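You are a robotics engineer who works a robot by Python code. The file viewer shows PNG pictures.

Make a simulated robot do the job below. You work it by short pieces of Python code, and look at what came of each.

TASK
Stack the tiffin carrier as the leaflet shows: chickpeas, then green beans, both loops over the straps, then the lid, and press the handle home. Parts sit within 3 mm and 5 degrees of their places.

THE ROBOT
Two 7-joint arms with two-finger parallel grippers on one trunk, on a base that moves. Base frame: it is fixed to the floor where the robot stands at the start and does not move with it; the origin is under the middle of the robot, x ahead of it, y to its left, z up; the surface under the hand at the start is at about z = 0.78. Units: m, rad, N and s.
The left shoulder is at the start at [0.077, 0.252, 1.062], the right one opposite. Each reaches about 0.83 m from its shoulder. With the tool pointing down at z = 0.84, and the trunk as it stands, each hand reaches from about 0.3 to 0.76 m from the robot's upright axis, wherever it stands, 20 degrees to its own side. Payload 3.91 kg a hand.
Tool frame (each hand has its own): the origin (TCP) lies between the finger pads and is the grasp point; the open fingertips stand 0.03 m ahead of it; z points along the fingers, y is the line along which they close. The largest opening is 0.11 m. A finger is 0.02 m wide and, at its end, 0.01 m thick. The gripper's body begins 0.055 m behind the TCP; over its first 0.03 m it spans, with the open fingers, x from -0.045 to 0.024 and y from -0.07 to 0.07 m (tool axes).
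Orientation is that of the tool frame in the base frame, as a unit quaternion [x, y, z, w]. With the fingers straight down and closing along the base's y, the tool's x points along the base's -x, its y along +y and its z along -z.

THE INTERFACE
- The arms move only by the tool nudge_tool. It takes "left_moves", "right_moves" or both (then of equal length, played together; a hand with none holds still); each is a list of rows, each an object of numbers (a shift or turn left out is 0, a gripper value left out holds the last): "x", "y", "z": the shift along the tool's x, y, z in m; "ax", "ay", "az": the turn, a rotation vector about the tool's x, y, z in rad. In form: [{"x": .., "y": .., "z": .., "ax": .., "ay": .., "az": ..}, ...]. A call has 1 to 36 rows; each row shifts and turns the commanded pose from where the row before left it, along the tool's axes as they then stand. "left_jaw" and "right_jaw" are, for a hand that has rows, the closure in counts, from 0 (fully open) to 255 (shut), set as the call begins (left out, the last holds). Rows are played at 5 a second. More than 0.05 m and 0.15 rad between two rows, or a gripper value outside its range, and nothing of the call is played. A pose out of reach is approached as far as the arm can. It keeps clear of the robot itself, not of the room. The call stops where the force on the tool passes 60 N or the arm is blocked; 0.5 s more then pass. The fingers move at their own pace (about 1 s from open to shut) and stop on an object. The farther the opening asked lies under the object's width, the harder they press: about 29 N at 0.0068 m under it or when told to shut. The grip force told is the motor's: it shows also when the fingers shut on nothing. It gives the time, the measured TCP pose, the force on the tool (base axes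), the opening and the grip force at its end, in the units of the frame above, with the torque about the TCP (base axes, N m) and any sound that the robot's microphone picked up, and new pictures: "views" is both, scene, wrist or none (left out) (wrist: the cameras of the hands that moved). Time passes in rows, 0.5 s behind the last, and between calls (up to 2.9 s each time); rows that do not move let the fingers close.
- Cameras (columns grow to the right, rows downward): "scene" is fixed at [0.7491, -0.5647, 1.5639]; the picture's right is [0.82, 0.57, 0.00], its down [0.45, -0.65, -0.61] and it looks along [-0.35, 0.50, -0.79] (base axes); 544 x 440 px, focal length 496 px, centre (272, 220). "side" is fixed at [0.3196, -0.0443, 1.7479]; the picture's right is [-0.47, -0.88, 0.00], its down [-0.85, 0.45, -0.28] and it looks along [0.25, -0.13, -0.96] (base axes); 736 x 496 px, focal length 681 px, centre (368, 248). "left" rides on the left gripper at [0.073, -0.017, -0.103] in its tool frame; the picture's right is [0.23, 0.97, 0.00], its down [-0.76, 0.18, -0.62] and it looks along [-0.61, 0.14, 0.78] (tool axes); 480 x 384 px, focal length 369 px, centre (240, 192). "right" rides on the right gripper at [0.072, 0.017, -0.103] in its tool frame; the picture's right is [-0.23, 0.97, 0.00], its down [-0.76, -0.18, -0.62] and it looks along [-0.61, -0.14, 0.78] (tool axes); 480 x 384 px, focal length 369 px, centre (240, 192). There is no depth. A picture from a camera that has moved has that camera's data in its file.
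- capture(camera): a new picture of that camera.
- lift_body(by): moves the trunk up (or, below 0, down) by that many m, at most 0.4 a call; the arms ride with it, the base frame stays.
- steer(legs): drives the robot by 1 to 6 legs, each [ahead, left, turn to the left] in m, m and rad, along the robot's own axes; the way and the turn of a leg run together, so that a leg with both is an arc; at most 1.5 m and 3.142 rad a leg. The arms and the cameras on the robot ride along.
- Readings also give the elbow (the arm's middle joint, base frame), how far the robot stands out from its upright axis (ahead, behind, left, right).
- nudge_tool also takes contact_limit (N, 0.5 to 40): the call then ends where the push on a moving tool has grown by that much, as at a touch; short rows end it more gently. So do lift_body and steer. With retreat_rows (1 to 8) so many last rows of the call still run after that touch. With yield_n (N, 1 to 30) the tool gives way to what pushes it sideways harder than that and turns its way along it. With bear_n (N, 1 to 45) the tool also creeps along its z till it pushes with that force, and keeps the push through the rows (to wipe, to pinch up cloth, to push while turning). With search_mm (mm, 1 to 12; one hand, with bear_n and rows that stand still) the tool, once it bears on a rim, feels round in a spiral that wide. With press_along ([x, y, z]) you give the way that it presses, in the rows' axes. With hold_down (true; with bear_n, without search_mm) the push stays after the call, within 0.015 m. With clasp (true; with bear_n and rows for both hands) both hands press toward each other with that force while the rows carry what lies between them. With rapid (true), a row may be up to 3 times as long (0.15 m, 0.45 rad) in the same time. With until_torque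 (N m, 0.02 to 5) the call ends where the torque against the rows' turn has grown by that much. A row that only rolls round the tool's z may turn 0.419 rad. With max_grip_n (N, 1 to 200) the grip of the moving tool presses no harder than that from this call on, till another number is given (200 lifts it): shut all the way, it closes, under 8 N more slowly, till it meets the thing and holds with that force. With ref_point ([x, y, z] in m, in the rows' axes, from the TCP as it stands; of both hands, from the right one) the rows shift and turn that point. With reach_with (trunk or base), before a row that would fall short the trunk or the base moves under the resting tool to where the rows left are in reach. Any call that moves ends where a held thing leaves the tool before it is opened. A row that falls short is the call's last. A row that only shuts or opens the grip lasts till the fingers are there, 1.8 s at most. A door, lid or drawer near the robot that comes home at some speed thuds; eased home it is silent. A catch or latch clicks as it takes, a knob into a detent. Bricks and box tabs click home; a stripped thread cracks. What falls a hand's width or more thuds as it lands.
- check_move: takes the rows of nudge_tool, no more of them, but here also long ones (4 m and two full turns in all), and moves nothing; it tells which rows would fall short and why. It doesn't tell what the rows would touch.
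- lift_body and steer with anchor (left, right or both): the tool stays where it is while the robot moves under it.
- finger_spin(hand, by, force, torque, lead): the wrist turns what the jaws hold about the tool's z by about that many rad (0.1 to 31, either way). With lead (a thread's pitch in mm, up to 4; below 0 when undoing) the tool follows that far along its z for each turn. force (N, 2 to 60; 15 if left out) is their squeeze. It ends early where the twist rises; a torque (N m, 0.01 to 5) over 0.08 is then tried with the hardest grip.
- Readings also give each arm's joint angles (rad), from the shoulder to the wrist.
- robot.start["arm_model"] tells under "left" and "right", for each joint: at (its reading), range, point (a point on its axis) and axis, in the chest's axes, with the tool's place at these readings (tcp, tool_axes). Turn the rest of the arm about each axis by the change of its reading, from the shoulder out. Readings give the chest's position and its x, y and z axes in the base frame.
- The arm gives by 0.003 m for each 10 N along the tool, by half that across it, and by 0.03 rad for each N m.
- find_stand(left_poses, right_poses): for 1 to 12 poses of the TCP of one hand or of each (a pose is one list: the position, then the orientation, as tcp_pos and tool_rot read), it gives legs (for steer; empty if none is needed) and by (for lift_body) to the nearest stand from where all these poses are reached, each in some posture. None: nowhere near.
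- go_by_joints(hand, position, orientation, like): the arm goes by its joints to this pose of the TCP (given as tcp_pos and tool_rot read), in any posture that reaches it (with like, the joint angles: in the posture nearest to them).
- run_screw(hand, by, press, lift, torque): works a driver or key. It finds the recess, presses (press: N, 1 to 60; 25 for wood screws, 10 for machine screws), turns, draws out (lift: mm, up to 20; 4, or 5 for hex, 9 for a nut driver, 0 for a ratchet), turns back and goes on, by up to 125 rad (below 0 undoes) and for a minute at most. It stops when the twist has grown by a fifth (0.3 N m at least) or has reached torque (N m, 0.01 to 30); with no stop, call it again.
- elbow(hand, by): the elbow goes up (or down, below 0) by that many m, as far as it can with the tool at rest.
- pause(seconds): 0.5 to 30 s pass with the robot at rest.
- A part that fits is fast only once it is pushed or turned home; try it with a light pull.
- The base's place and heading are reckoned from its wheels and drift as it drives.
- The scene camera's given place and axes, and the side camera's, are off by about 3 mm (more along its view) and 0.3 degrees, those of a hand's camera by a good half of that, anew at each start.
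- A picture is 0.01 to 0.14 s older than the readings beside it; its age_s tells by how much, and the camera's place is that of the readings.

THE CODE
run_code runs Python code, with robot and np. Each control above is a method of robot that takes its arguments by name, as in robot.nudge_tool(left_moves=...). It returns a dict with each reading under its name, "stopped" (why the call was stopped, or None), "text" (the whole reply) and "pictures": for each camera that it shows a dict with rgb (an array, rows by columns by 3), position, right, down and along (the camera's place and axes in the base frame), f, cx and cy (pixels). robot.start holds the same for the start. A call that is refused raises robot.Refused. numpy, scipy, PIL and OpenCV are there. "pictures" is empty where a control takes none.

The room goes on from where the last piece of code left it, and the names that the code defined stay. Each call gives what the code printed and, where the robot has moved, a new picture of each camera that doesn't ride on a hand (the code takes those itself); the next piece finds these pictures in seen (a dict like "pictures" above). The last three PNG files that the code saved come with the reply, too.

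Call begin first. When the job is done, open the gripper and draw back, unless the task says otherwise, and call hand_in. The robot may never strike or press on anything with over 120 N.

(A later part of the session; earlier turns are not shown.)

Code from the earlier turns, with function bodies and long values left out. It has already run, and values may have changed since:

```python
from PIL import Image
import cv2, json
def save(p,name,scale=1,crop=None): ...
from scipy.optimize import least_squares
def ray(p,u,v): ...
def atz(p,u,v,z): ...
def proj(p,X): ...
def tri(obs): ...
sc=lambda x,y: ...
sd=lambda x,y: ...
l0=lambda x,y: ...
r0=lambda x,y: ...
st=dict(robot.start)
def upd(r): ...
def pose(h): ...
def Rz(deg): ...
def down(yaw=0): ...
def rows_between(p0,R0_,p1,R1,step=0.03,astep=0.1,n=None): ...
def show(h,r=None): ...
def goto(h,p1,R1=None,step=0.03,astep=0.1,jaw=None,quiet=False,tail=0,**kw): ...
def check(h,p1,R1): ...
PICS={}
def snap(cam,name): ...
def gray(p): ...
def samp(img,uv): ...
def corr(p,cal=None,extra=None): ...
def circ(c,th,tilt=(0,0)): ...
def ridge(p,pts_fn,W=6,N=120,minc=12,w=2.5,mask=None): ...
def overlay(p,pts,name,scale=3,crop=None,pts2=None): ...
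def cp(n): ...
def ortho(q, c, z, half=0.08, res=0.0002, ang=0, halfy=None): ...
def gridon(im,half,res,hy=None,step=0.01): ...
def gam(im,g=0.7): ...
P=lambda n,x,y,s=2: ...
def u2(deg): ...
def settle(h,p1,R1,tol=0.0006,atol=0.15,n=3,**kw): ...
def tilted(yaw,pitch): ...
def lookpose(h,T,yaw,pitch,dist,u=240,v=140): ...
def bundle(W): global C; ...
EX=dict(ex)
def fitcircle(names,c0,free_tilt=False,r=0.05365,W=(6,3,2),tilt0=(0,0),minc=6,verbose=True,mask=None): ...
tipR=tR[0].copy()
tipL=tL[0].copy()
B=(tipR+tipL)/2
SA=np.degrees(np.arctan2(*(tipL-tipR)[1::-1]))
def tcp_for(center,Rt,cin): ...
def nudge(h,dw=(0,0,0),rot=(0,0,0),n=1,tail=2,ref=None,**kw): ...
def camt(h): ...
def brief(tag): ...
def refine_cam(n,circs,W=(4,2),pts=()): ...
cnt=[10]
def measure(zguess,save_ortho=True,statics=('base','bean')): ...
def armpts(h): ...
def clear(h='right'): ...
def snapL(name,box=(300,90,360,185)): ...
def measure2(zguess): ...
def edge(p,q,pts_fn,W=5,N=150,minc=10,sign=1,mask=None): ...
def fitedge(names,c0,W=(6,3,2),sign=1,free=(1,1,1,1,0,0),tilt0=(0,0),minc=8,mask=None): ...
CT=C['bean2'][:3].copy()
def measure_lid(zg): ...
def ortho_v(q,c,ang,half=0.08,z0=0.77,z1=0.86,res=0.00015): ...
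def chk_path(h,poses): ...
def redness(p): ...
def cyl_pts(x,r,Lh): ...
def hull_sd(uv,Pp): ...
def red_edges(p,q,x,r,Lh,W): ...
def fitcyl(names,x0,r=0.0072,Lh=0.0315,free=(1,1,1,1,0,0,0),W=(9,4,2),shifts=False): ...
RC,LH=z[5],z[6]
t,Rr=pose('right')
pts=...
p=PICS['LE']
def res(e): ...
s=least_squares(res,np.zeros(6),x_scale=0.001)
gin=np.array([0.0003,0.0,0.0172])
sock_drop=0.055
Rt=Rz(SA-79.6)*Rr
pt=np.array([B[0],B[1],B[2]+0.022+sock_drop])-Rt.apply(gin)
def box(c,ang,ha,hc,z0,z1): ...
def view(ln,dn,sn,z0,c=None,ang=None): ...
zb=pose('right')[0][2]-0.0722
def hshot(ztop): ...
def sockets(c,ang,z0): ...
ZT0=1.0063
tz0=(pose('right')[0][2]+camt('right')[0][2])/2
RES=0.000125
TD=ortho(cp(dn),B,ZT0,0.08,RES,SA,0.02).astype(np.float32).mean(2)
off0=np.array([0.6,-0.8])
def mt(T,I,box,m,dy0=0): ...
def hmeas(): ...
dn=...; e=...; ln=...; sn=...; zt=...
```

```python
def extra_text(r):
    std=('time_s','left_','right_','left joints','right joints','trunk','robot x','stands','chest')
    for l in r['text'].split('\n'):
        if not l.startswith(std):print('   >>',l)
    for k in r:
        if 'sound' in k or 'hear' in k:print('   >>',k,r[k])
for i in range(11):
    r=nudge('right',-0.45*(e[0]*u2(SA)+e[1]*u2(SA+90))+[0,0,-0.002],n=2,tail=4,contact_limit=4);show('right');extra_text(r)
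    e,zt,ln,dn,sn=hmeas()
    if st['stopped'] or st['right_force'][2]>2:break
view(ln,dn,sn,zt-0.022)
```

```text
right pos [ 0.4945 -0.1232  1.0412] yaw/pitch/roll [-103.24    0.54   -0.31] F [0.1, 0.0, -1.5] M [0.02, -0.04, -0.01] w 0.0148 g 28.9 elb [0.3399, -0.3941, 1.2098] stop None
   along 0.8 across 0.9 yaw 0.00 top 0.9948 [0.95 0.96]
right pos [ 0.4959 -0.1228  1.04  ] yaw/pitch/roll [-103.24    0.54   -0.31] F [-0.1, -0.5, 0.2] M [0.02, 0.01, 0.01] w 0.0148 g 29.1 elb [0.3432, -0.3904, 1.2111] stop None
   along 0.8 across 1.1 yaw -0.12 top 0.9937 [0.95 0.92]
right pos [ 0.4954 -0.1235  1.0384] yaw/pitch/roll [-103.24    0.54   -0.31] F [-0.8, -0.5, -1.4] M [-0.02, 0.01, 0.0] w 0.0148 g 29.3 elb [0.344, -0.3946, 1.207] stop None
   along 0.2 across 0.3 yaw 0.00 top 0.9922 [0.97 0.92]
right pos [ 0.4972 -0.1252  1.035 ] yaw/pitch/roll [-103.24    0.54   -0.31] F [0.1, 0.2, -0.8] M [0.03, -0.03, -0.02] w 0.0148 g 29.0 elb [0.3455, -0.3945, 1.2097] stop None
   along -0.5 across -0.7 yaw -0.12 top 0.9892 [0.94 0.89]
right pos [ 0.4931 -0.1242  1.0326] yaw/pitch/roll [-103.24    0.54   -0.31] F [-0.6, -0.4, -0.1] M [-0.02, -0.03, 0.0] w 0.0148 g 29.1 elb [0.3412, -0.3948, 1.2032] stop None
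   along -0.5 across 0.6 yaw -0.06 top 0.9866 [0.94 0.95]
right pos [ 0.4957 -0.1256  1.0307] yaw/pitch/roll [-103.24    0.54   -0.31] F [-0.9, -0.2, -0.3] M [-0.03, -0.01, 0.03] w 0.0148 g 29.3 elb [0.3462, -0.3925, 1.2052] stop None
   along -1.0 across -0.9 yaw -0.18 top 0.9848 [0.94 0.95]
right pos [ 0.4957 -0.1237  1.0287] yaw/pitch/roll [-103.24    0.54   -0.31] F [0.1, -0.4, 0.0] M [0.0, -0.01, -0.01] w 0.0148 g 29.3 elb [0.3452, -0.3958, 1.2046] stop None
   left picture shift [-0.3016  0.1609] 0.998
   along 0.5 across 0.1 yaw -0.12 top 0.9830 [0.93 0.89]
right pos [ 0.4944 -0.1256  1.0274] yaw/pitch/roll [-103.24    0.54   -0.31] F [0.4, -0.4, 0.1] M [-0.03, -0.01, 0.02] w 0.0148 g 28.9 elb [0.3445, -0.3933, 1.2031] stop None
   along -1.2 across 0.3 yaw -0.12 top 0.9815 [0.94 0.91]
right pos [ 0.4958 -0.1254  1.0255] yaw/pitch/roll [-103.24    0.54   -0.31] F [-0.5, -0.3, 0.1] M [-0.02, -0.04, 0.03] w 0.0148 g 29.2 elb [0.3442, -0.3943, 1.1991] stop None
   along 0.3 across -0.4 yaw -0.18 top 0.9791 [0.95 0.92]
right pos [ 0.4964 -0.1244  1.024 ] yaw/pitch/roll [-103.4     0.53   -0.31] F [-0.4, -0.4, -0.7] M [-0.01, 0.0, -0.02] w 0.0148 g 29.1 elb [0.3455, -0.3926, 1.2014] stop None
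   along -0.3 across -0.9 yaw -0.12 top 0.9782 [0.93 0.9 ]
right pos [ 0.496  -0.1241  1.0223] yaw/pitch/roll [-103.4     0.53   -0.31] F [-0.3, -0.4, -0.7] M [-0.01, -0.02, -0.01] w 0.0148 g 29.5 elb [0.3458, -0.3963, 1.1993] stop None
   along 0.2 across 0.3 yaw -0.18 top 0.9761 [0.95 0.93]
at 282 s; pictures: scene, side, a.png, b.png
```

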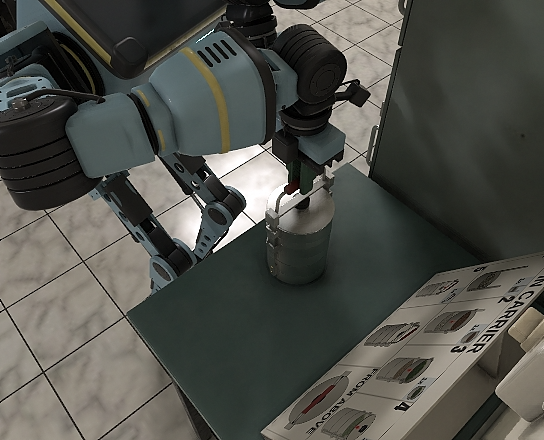

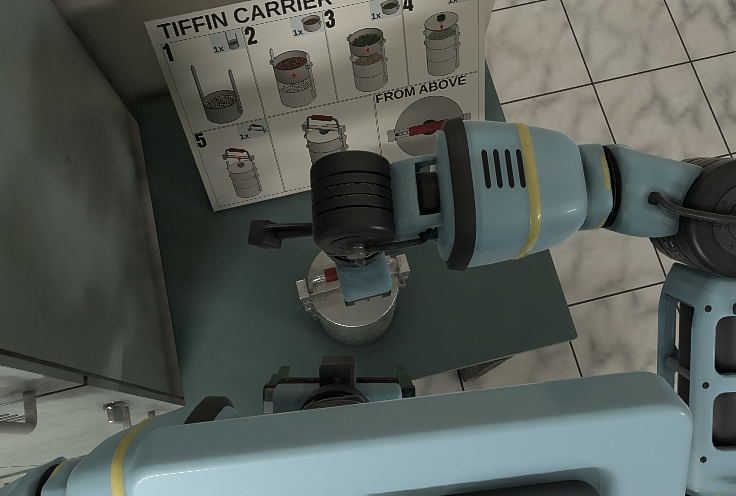

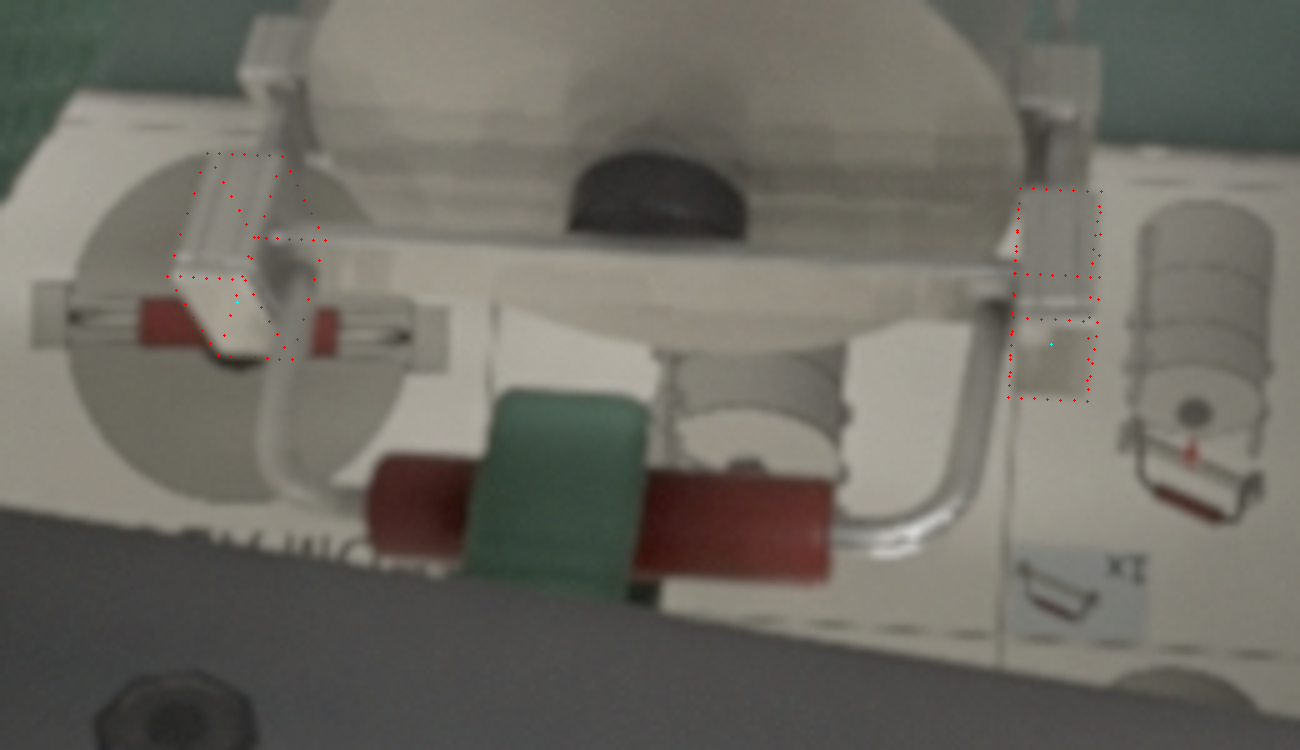

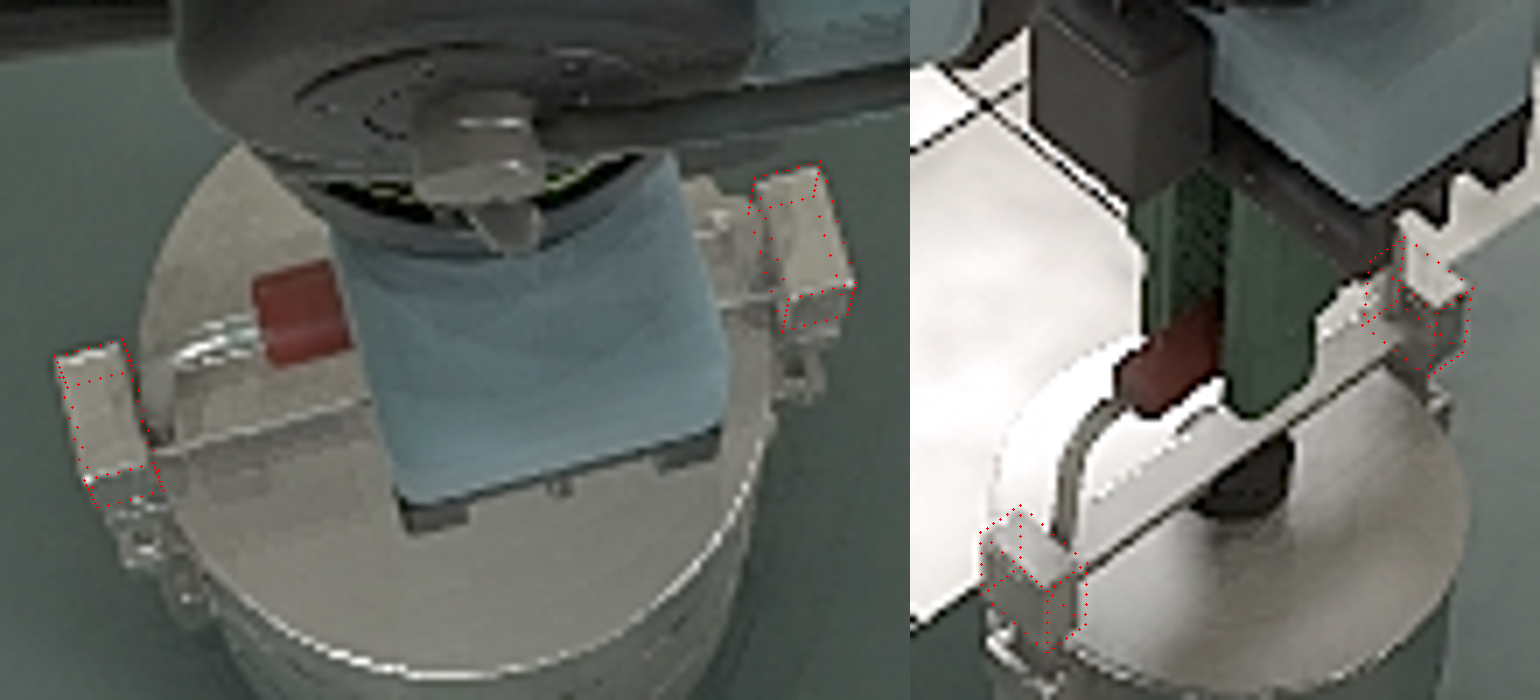

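```python
for i in range(8):
    lat=-0.3*(e[0]*u2(SA)+e[1]*u2(SA+90)) if st['right_force'][2]<2 else np.zeros(3)
    r=nudge('right',lat+[0,0,-0.0015],n=2,tail=4,contact_limit=15);show('right');extra_text(r)
    e,zt,ln,dn,sn=hmeas()
    if st['stopped'] or st['right_force'][2]>17:break
view(ln,dn,sn,zt-0.022)
```

```text
right pos [ 0.4944 -0.1239  1.0225] yaw/pitch/roll [-103.4     0.34    0.12] F [1.7, -3.2, 5.6] M [-0.15, -0.16, 0.0] w 0.0148 g 29.2 elb [0.3451, -0.3943, 1.2035] stop None
   >> heard: snap
   >> heard snap
   along -0.2 across -0.3 yaw -0.12 top 0.9772 [0.92 0.91]
right pos [ 0.4942 -0.1239  1.0225] yaw/pitch/roll [-103.4     0.34    0.12] F [3.1, -0.5, 6.3] M [-0.15, -0.08, 0.05] w 0.0148 g 28.8 elb [0.3444, -0.3954, 1.2023] stop None
   along -0.2 across -0.1 yaw -0.06 top 0.9772 [0.89 0.88]
right pos [ 0.4942 -0.1237  1.0226] yaw/pitch/roll [-103.4     0.34    0.12] F [2.8, -4.4, 10.9] M [-0.16, -0.01, -0.02] w 0.0148 g 28.8 elb [0.3444, -0.3954, 1.2023] stop None
   along 0.0 across 0.1 yaw -0.12 top 0.9772 [0.92 0.85]
right pos [ 0.4942 -0.1238  1.0225] yaw/pitch/roll [-103.4     0.34    0.12] F [3.3, -3.3, 16.4] M [-0.15, 0.0, -0.02] w 0.0148 g 29.2 elb [0.3444, -0.3954, 1.2023] stop None
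   along 0.1 across 0.1 yaw -0.12 top 0.9772 [0.92 0.87]
right pos [ 0.4942 -0.1238  1.0225] yaw/pitch/roll [-103.4     0.43    0.19] F [2.4, -3.3, 16.0] M [-0.16, -0.03, -0.01] w 0.0148 g 28.6 elb [0.3444, -0.3954, 1.2023] stop None
   along 0.1 across 0.1 yaw -0.12 top 0.9771 [0.92 0.85]
right pos [ 0.4941 -0.1237  1.0225] yaw/pitch/roll [-103.4     0.43    0.19] F [2.7, -3.3, 19.2] M [-0.2, 0.05, 0.0] w 0.0148 g 29.2 elb [0.3444, -0.3954, 1.2023] stop None
   along 0.1 across 0.1 yaw -0.12 top 0.9771 [0.93 0.88]
at 290 s; pictures: scene, side, a.png, b.png
```

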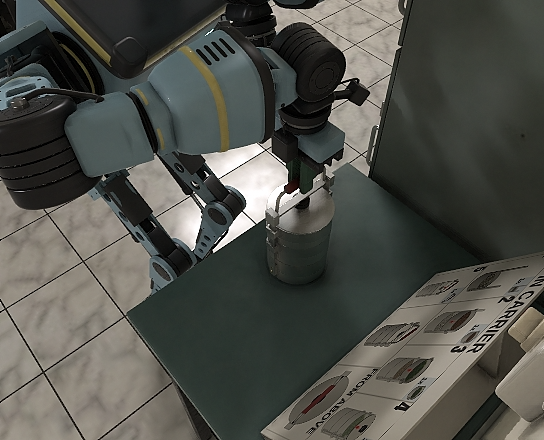

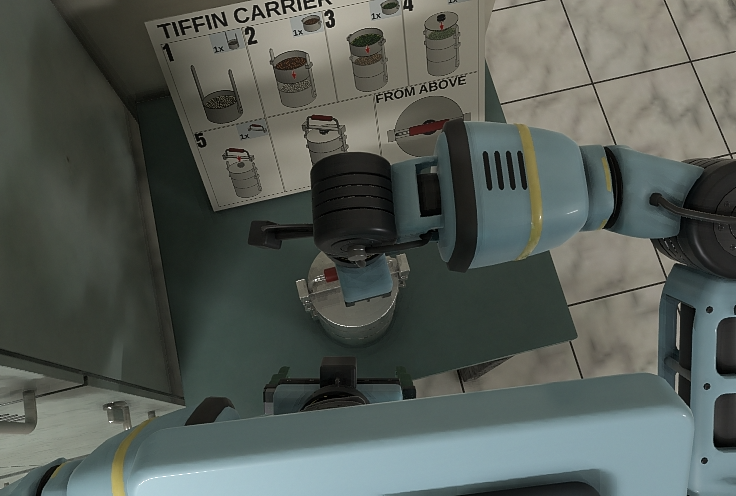

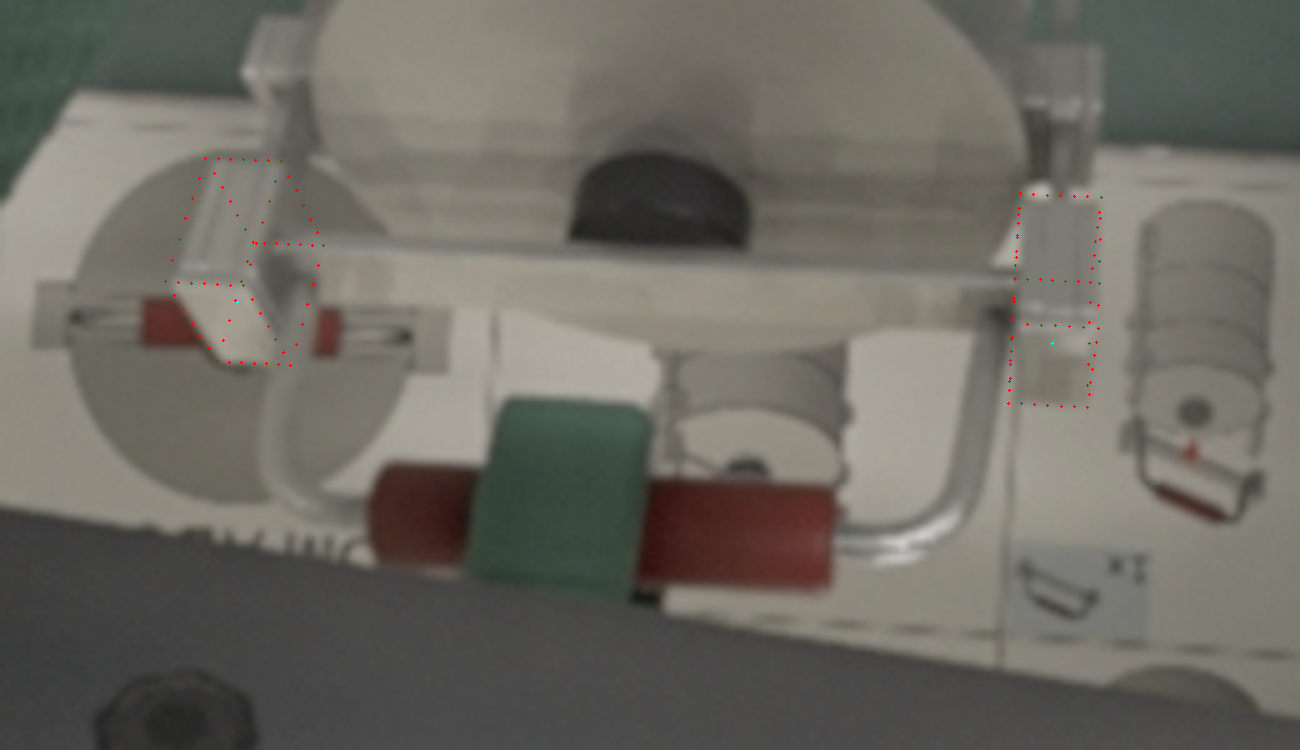

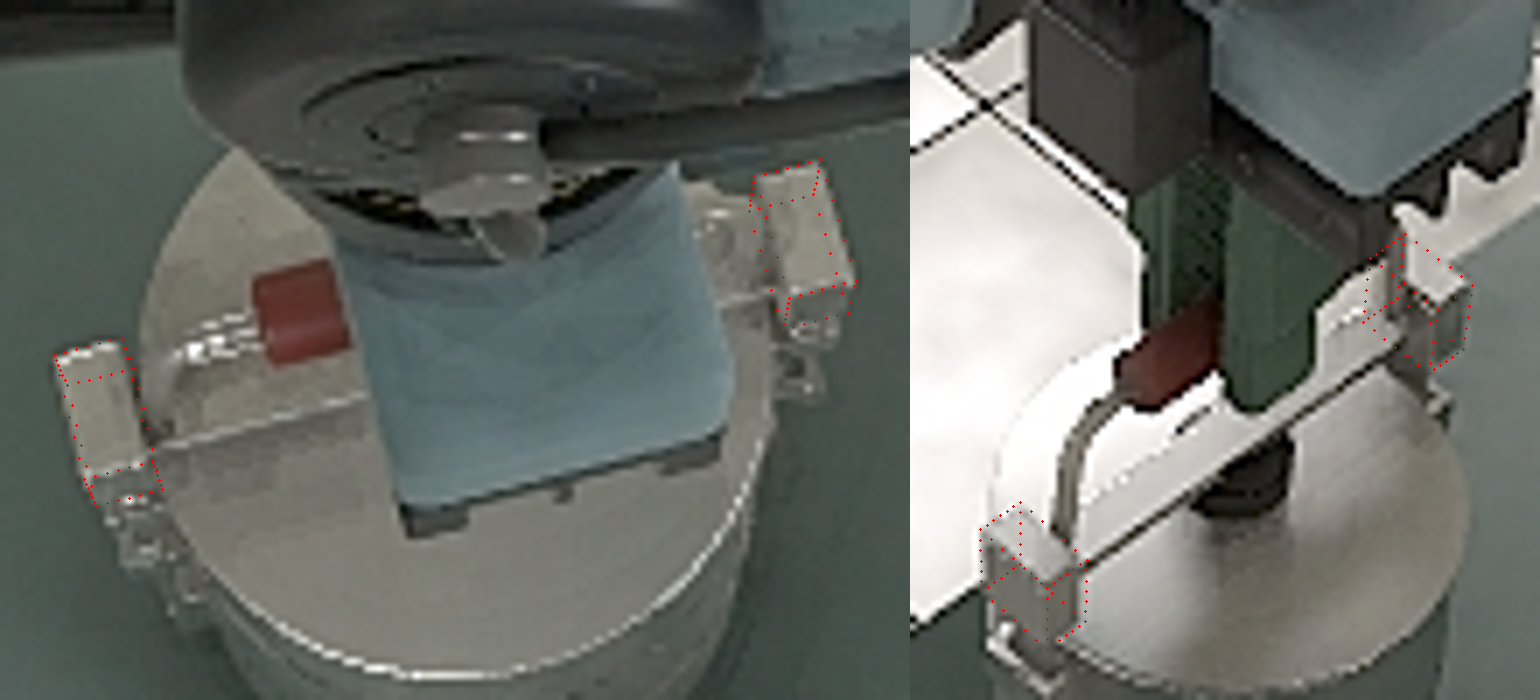

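```python
for i in range(14):
    fz=st['right_force'][2];dz=0.002 if fz>6 else 0.0008
    r=nudge('right',[0,0,dz],n=1,tail=5);show('right');extra_text(r)
    if st['right_force'][2]<-3.5 or pose('right')[0][2]>1.0245:break
e,zt,ln,dn,sn=hmeas()
view(ln,dn,sn,0.9552)
```

```text
right pos [ 0.4942 -0.1238  1.0225] yaw/pitch/roll [-103.4     0.43    0.19] F [0.0, -1.7, 15.6] M [-0.11, -0.02, -0.02] w 0.0148 g 28.5 elb [0.3444, -0.3954, 1.2023] stop None
right pos [ 0.4943 -0.1237  1.0225] yaw/pitch/roll [-103.4     0.43    0.19] F [0.3, -1.0, 12.0] M [0.06, -0.06, 0.0] w 0.0148 g 29.3 elb [0.3422, -0.3961, 1.2008] stop None
right pos [ 0.4942 -0.1237  1.0225] yaw/pitch/roll [-103.4     0.43    0.19] F [0.4, -1.7, 7.0] M [0.08, -0.1, 0.01] w 0.0148 g 28.7 elb [0.3442, -0.393, 1.207] stop None
right pos [ 0.4942 -0.1236  1.0225] yaw/pitch/roll [-103.4     0.41    0.03] F [1.1, -2.2, 3.5] M [0.1, -0.12, -0.04] w 0.0148 g 29.0 elb [0.3442, -0.393, 1.207] stop None
right pos [ 0.4942 -0.1236  1.0225] yaw/pitch/roll [-103.49    0.41    0.03] F [0.7, -1.8, 2.2] M [0.09, -0.11, -0.02] w 0.0148 g 29.1 elb [0.3442, -0.393, 1.207] stop None
right pos [ 0.4942 -0.1235  1.0225] yaw/pitch/roll [-103.49    0.16   -0.02] F [1.1, -2.5, 0.6] M [0.05, -0.17, 0.0] w 0.0148 g 28.7 elb [0.3442, -0.393, 1.207] stop None
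right pos [ 0.4943 -0.1236  1.0225] yaw/pitch/roll [-103.49    0.23   -0.11] F [-0.6, -0.1, -4.2] M [0.02, -0.13, -0.01] w 0.0148 g 29.1 elb [0.3453, -0.3936, 1.2046] stop None
   along 0.1 across -0.1 yaw -0.18 top 0.9767 [0.93 0.89]
at 299 s; pictures: scene, side, a.png, b.png
```

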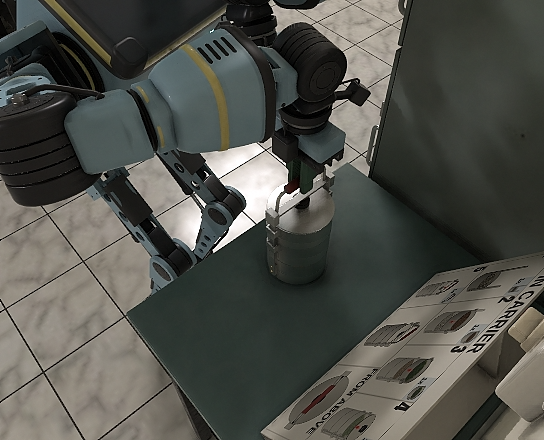

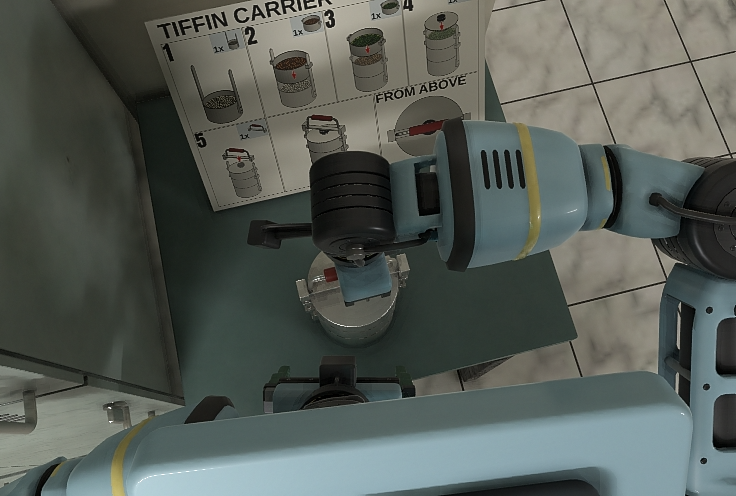

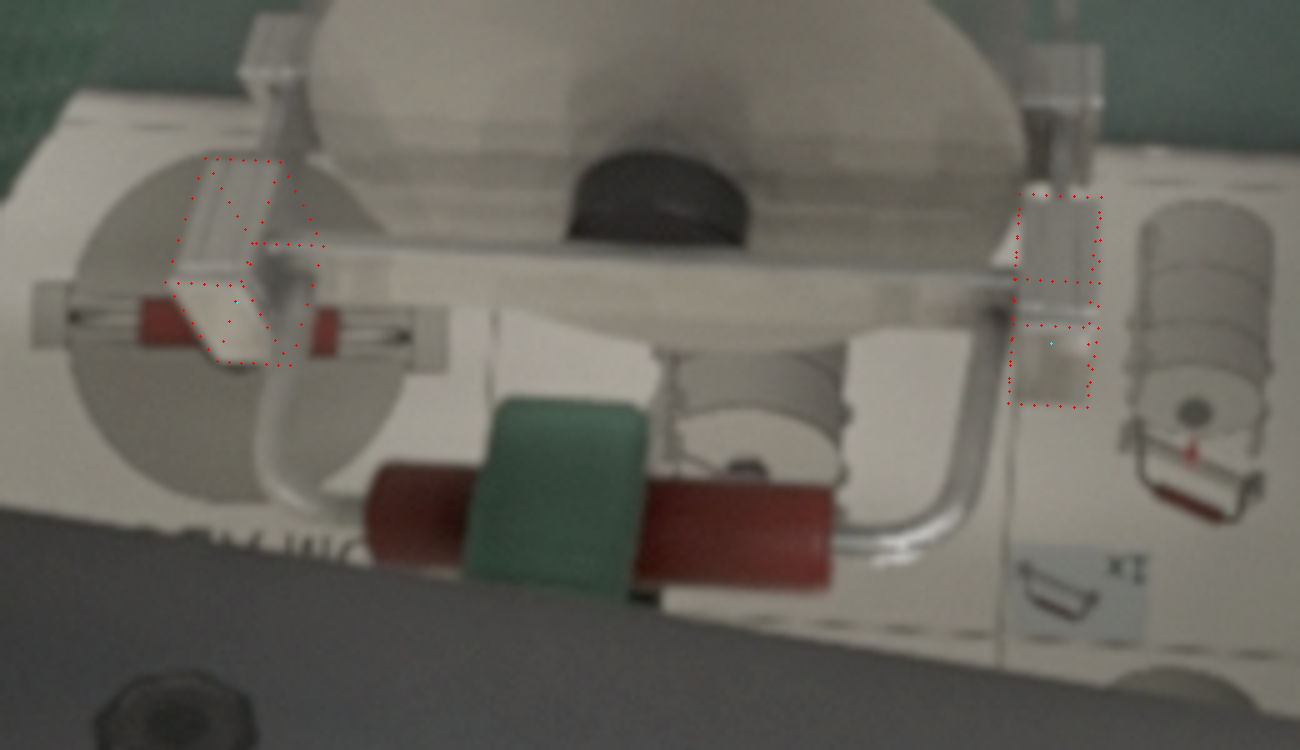

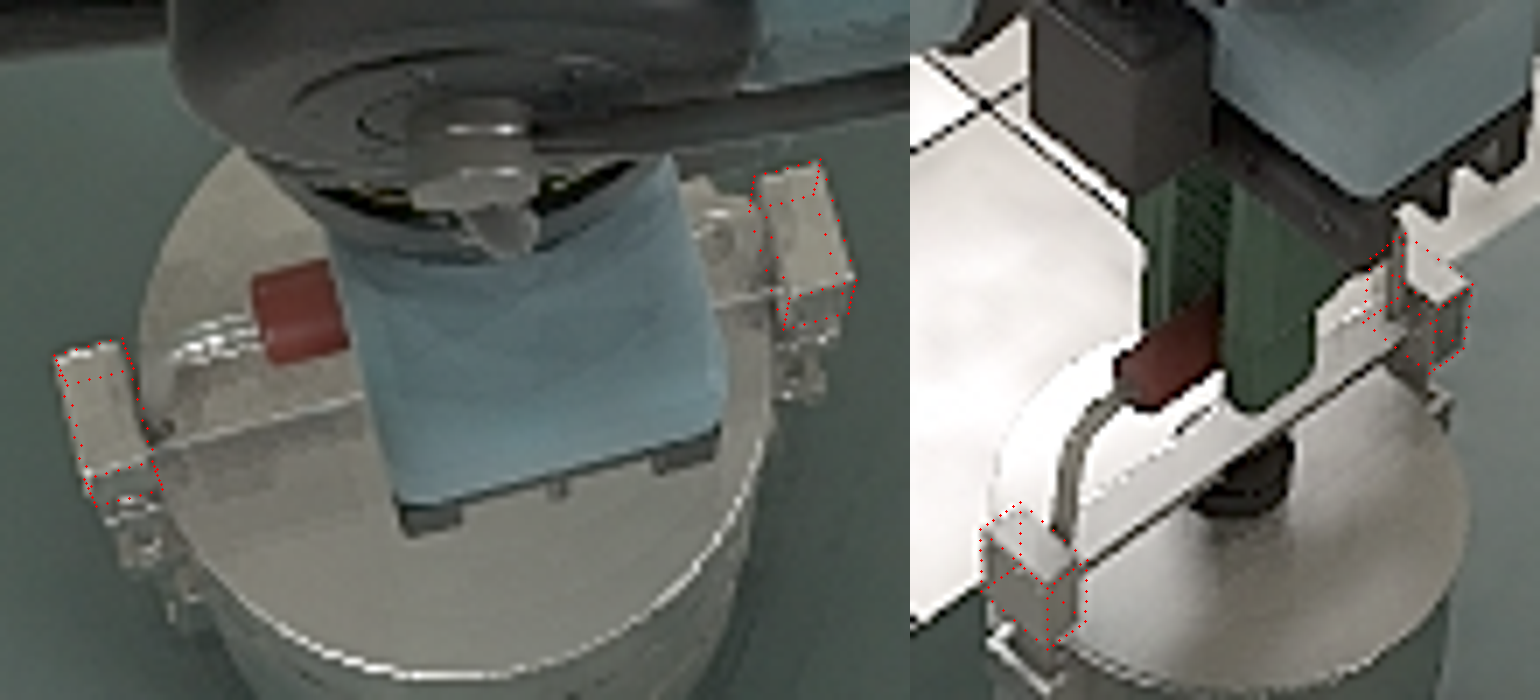

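```python
r=nudge('right',[0,0,-0.0015],n=1,tail=4);show('right');extra_text(r)
r=upd(robot.nudge_tool(right_moves=[{'x':0}]*6,right_jaw=120));show('right');extra_text(r)
r=nudge('right',[0,0,0.05],n=8,contact_limit=4);show('right');extra_text(r)
r=goto('right',[0.44,-0.30,1.10],down(-60),step=0.025,jaw=0,tail=2);extra_text(r)
r=goto('left',[0.375,-0.01,1.05],tilted(-36,20),step=0.02,tail=3);extra_text(r)
p=snap('left','LZ');save(gam(p['rgb']),'a.png',3,(40,0,440,280))
r=goto('left',[0.37,0.05,1.03],tilted(-30,10),step=0.025);extra_text(r)
r=goto('left',[0.34,0.17,1.02],down(-20),step=0.025,tail=2);extra_text(r)
upd(robot.pause(seconds=2))
snap('side','DZ');snap('scene','SZ')
xl,o=fitedge(['DZ','SZ'],[*CT[:2],0.944,0.0552],W=(2.5,1.5),free=(1,1,1,0,0,0),sign=0)
zz=fitcyl(['DZ','SZ'],[B[0],B[1],1.008,np.radians(SA),0],RC,LH,free=(1,1,1,1,0,0,0),W=(4,2));print(B,SA)
ims=[overlay(dict(rgb=gam(PICS[n]['rgb'])),None,None,6,cr) for n,cr in(('DZ',(288,220,418,360)),('SZ',(245,155,355,295)))]
Image.fromarray(np.hstack(ims)).save('b.png')
```

```text
right pos [ 0.4942 -0.1235  1.0225] yaw/pitch/roll [-103.49    0.23   -0.11] F [0.5, -2.4, -0.2] M [0.02, -0.09, -0.01] w 0.0148 g 28.6 elb [0.3448, -0.3951, 1.2047] stop None
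right pos [ 0.4957 -0.1234  1.0224] yaw/pitch/roll [-103.4     0.03   -0.41] F [0.9, 0.1, 0.6] M [0.0, -0.01, 0.01] w 0.0587 g 0.1 elb [0.3448, -0.3948, 1.206] stop None
right pos [ 0.4952 -0.1227  1.0718] yaw/pitch/roll [-103.33    0.03   -0.41] F [0.5, -0.7, -0.2] M [-0.05, 0.03, -0.03] w 0.0587 g 0.1 elb [0.3392, -0.386, 1.2235] stop None
right pos [ 0.4389 -0.3014  1.0989] yaw/pitch/roll [-60.16   0.21   0.14] F [-0.2, 0.4, 0.4] M [-0.01, 0.0, -0.01] w 0.1098 g 0.0 elb [0.249, -0.5156, 1.1784] stop None
left pos [ 0.3732 -0.0093  1.0521] yaw/pitch/roll [-35.89 -19.95  -0.32] F [-0.9, 0.0, -1.4] M [-0.02, 0.01, -0.02] w 0.11 g 0.0 elb [0.3855, 0.3255, 1.1672] stop None
left pos [0.3712 0.0473 1.027 ] yaw/pitch/roll [-30.13  -9.99  -0.04] F [0.5, 0.1, -0.1] M [0.03, 0.07, 0.03] w 0.11 g 0.1 elb [0.3789, 0.3624, 1.15] stop None
left pos [0.34   0.1737 1.0243] yaw/pitch/roll [-19.81  -0.19   0.27] F [1.1, -0.2, -0.4] M [0.03, 0.0, -0.01] w 0.11 g 0.0 elb [0.3241, 0.4718, 1.131] stop None
edge fit [ 0.4962 -0.1206  0.9429  0.0552] [0. 0.] [('DZ', 142), ('SZ', 112)] 0.2
cyl [ 0.4955 -0.1208  1.0072] yaw 76.76 pitch 0.00 r 0.0079 Lh 0.0301 [('DZ', 69), ('SZ', 46)] 0.44 []
[ 0.4958 -0.1212  0.9732] 76.75312249257148
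at 313 s; pictures: scene, side, a.png, b.png
```

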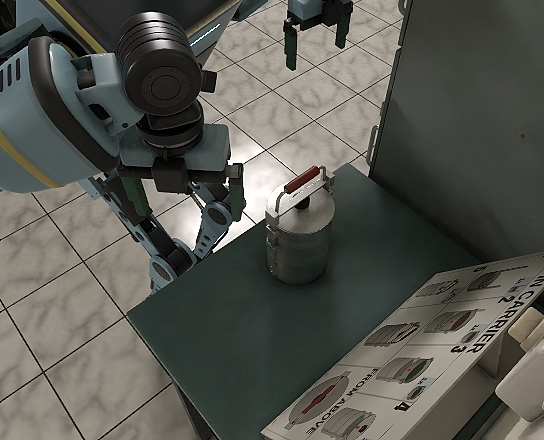

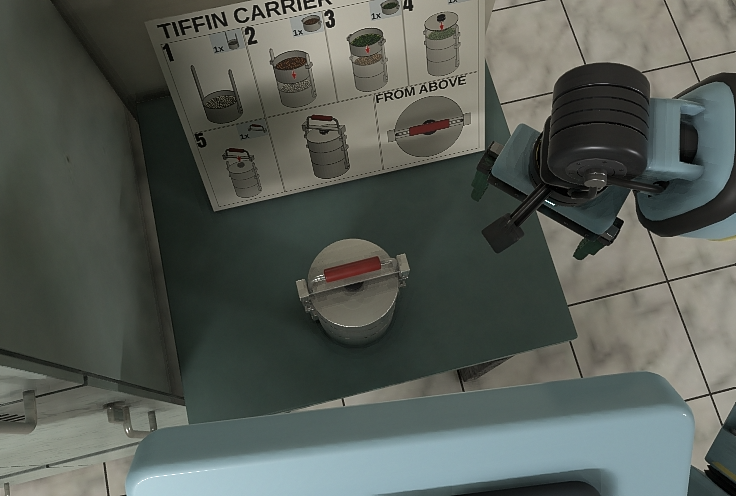

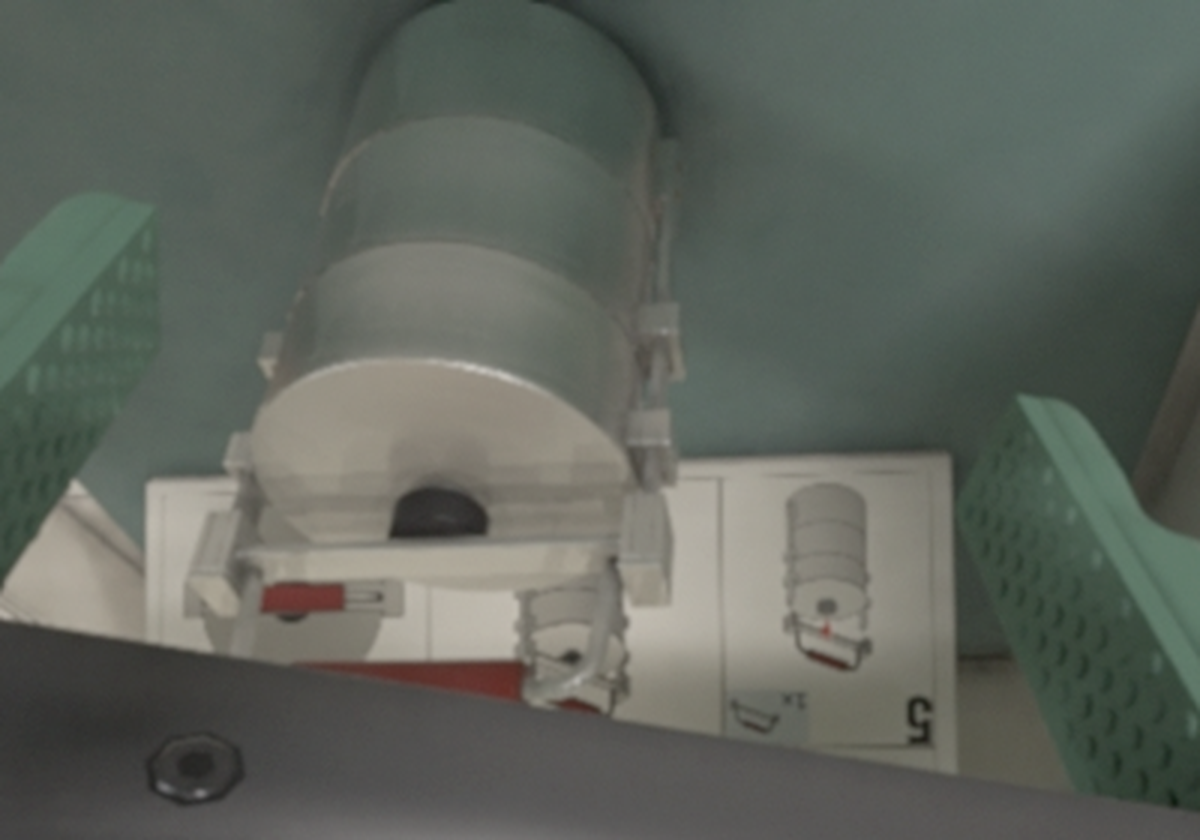

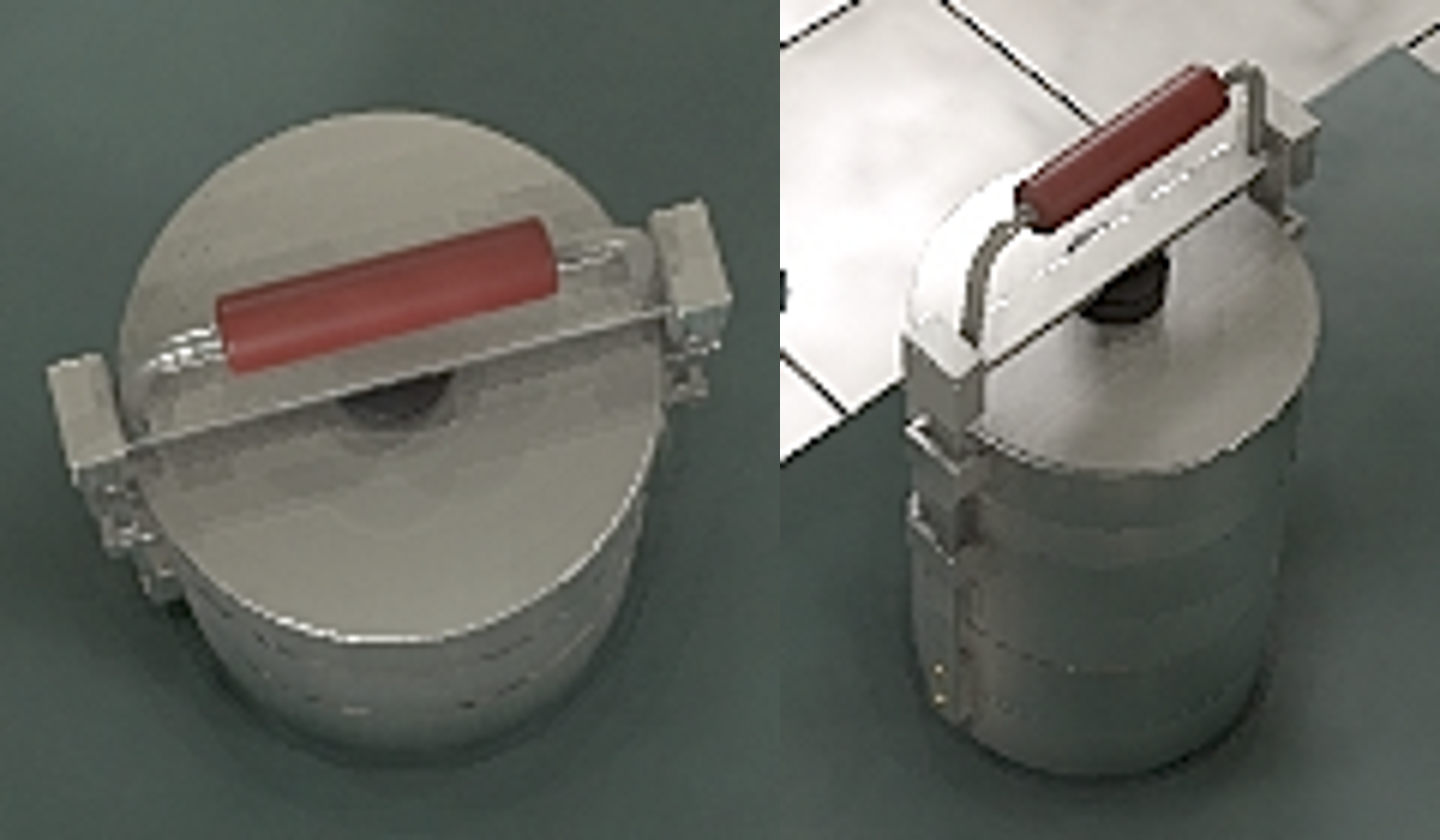

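Request:
hand_in()

```text
Handed in.
```

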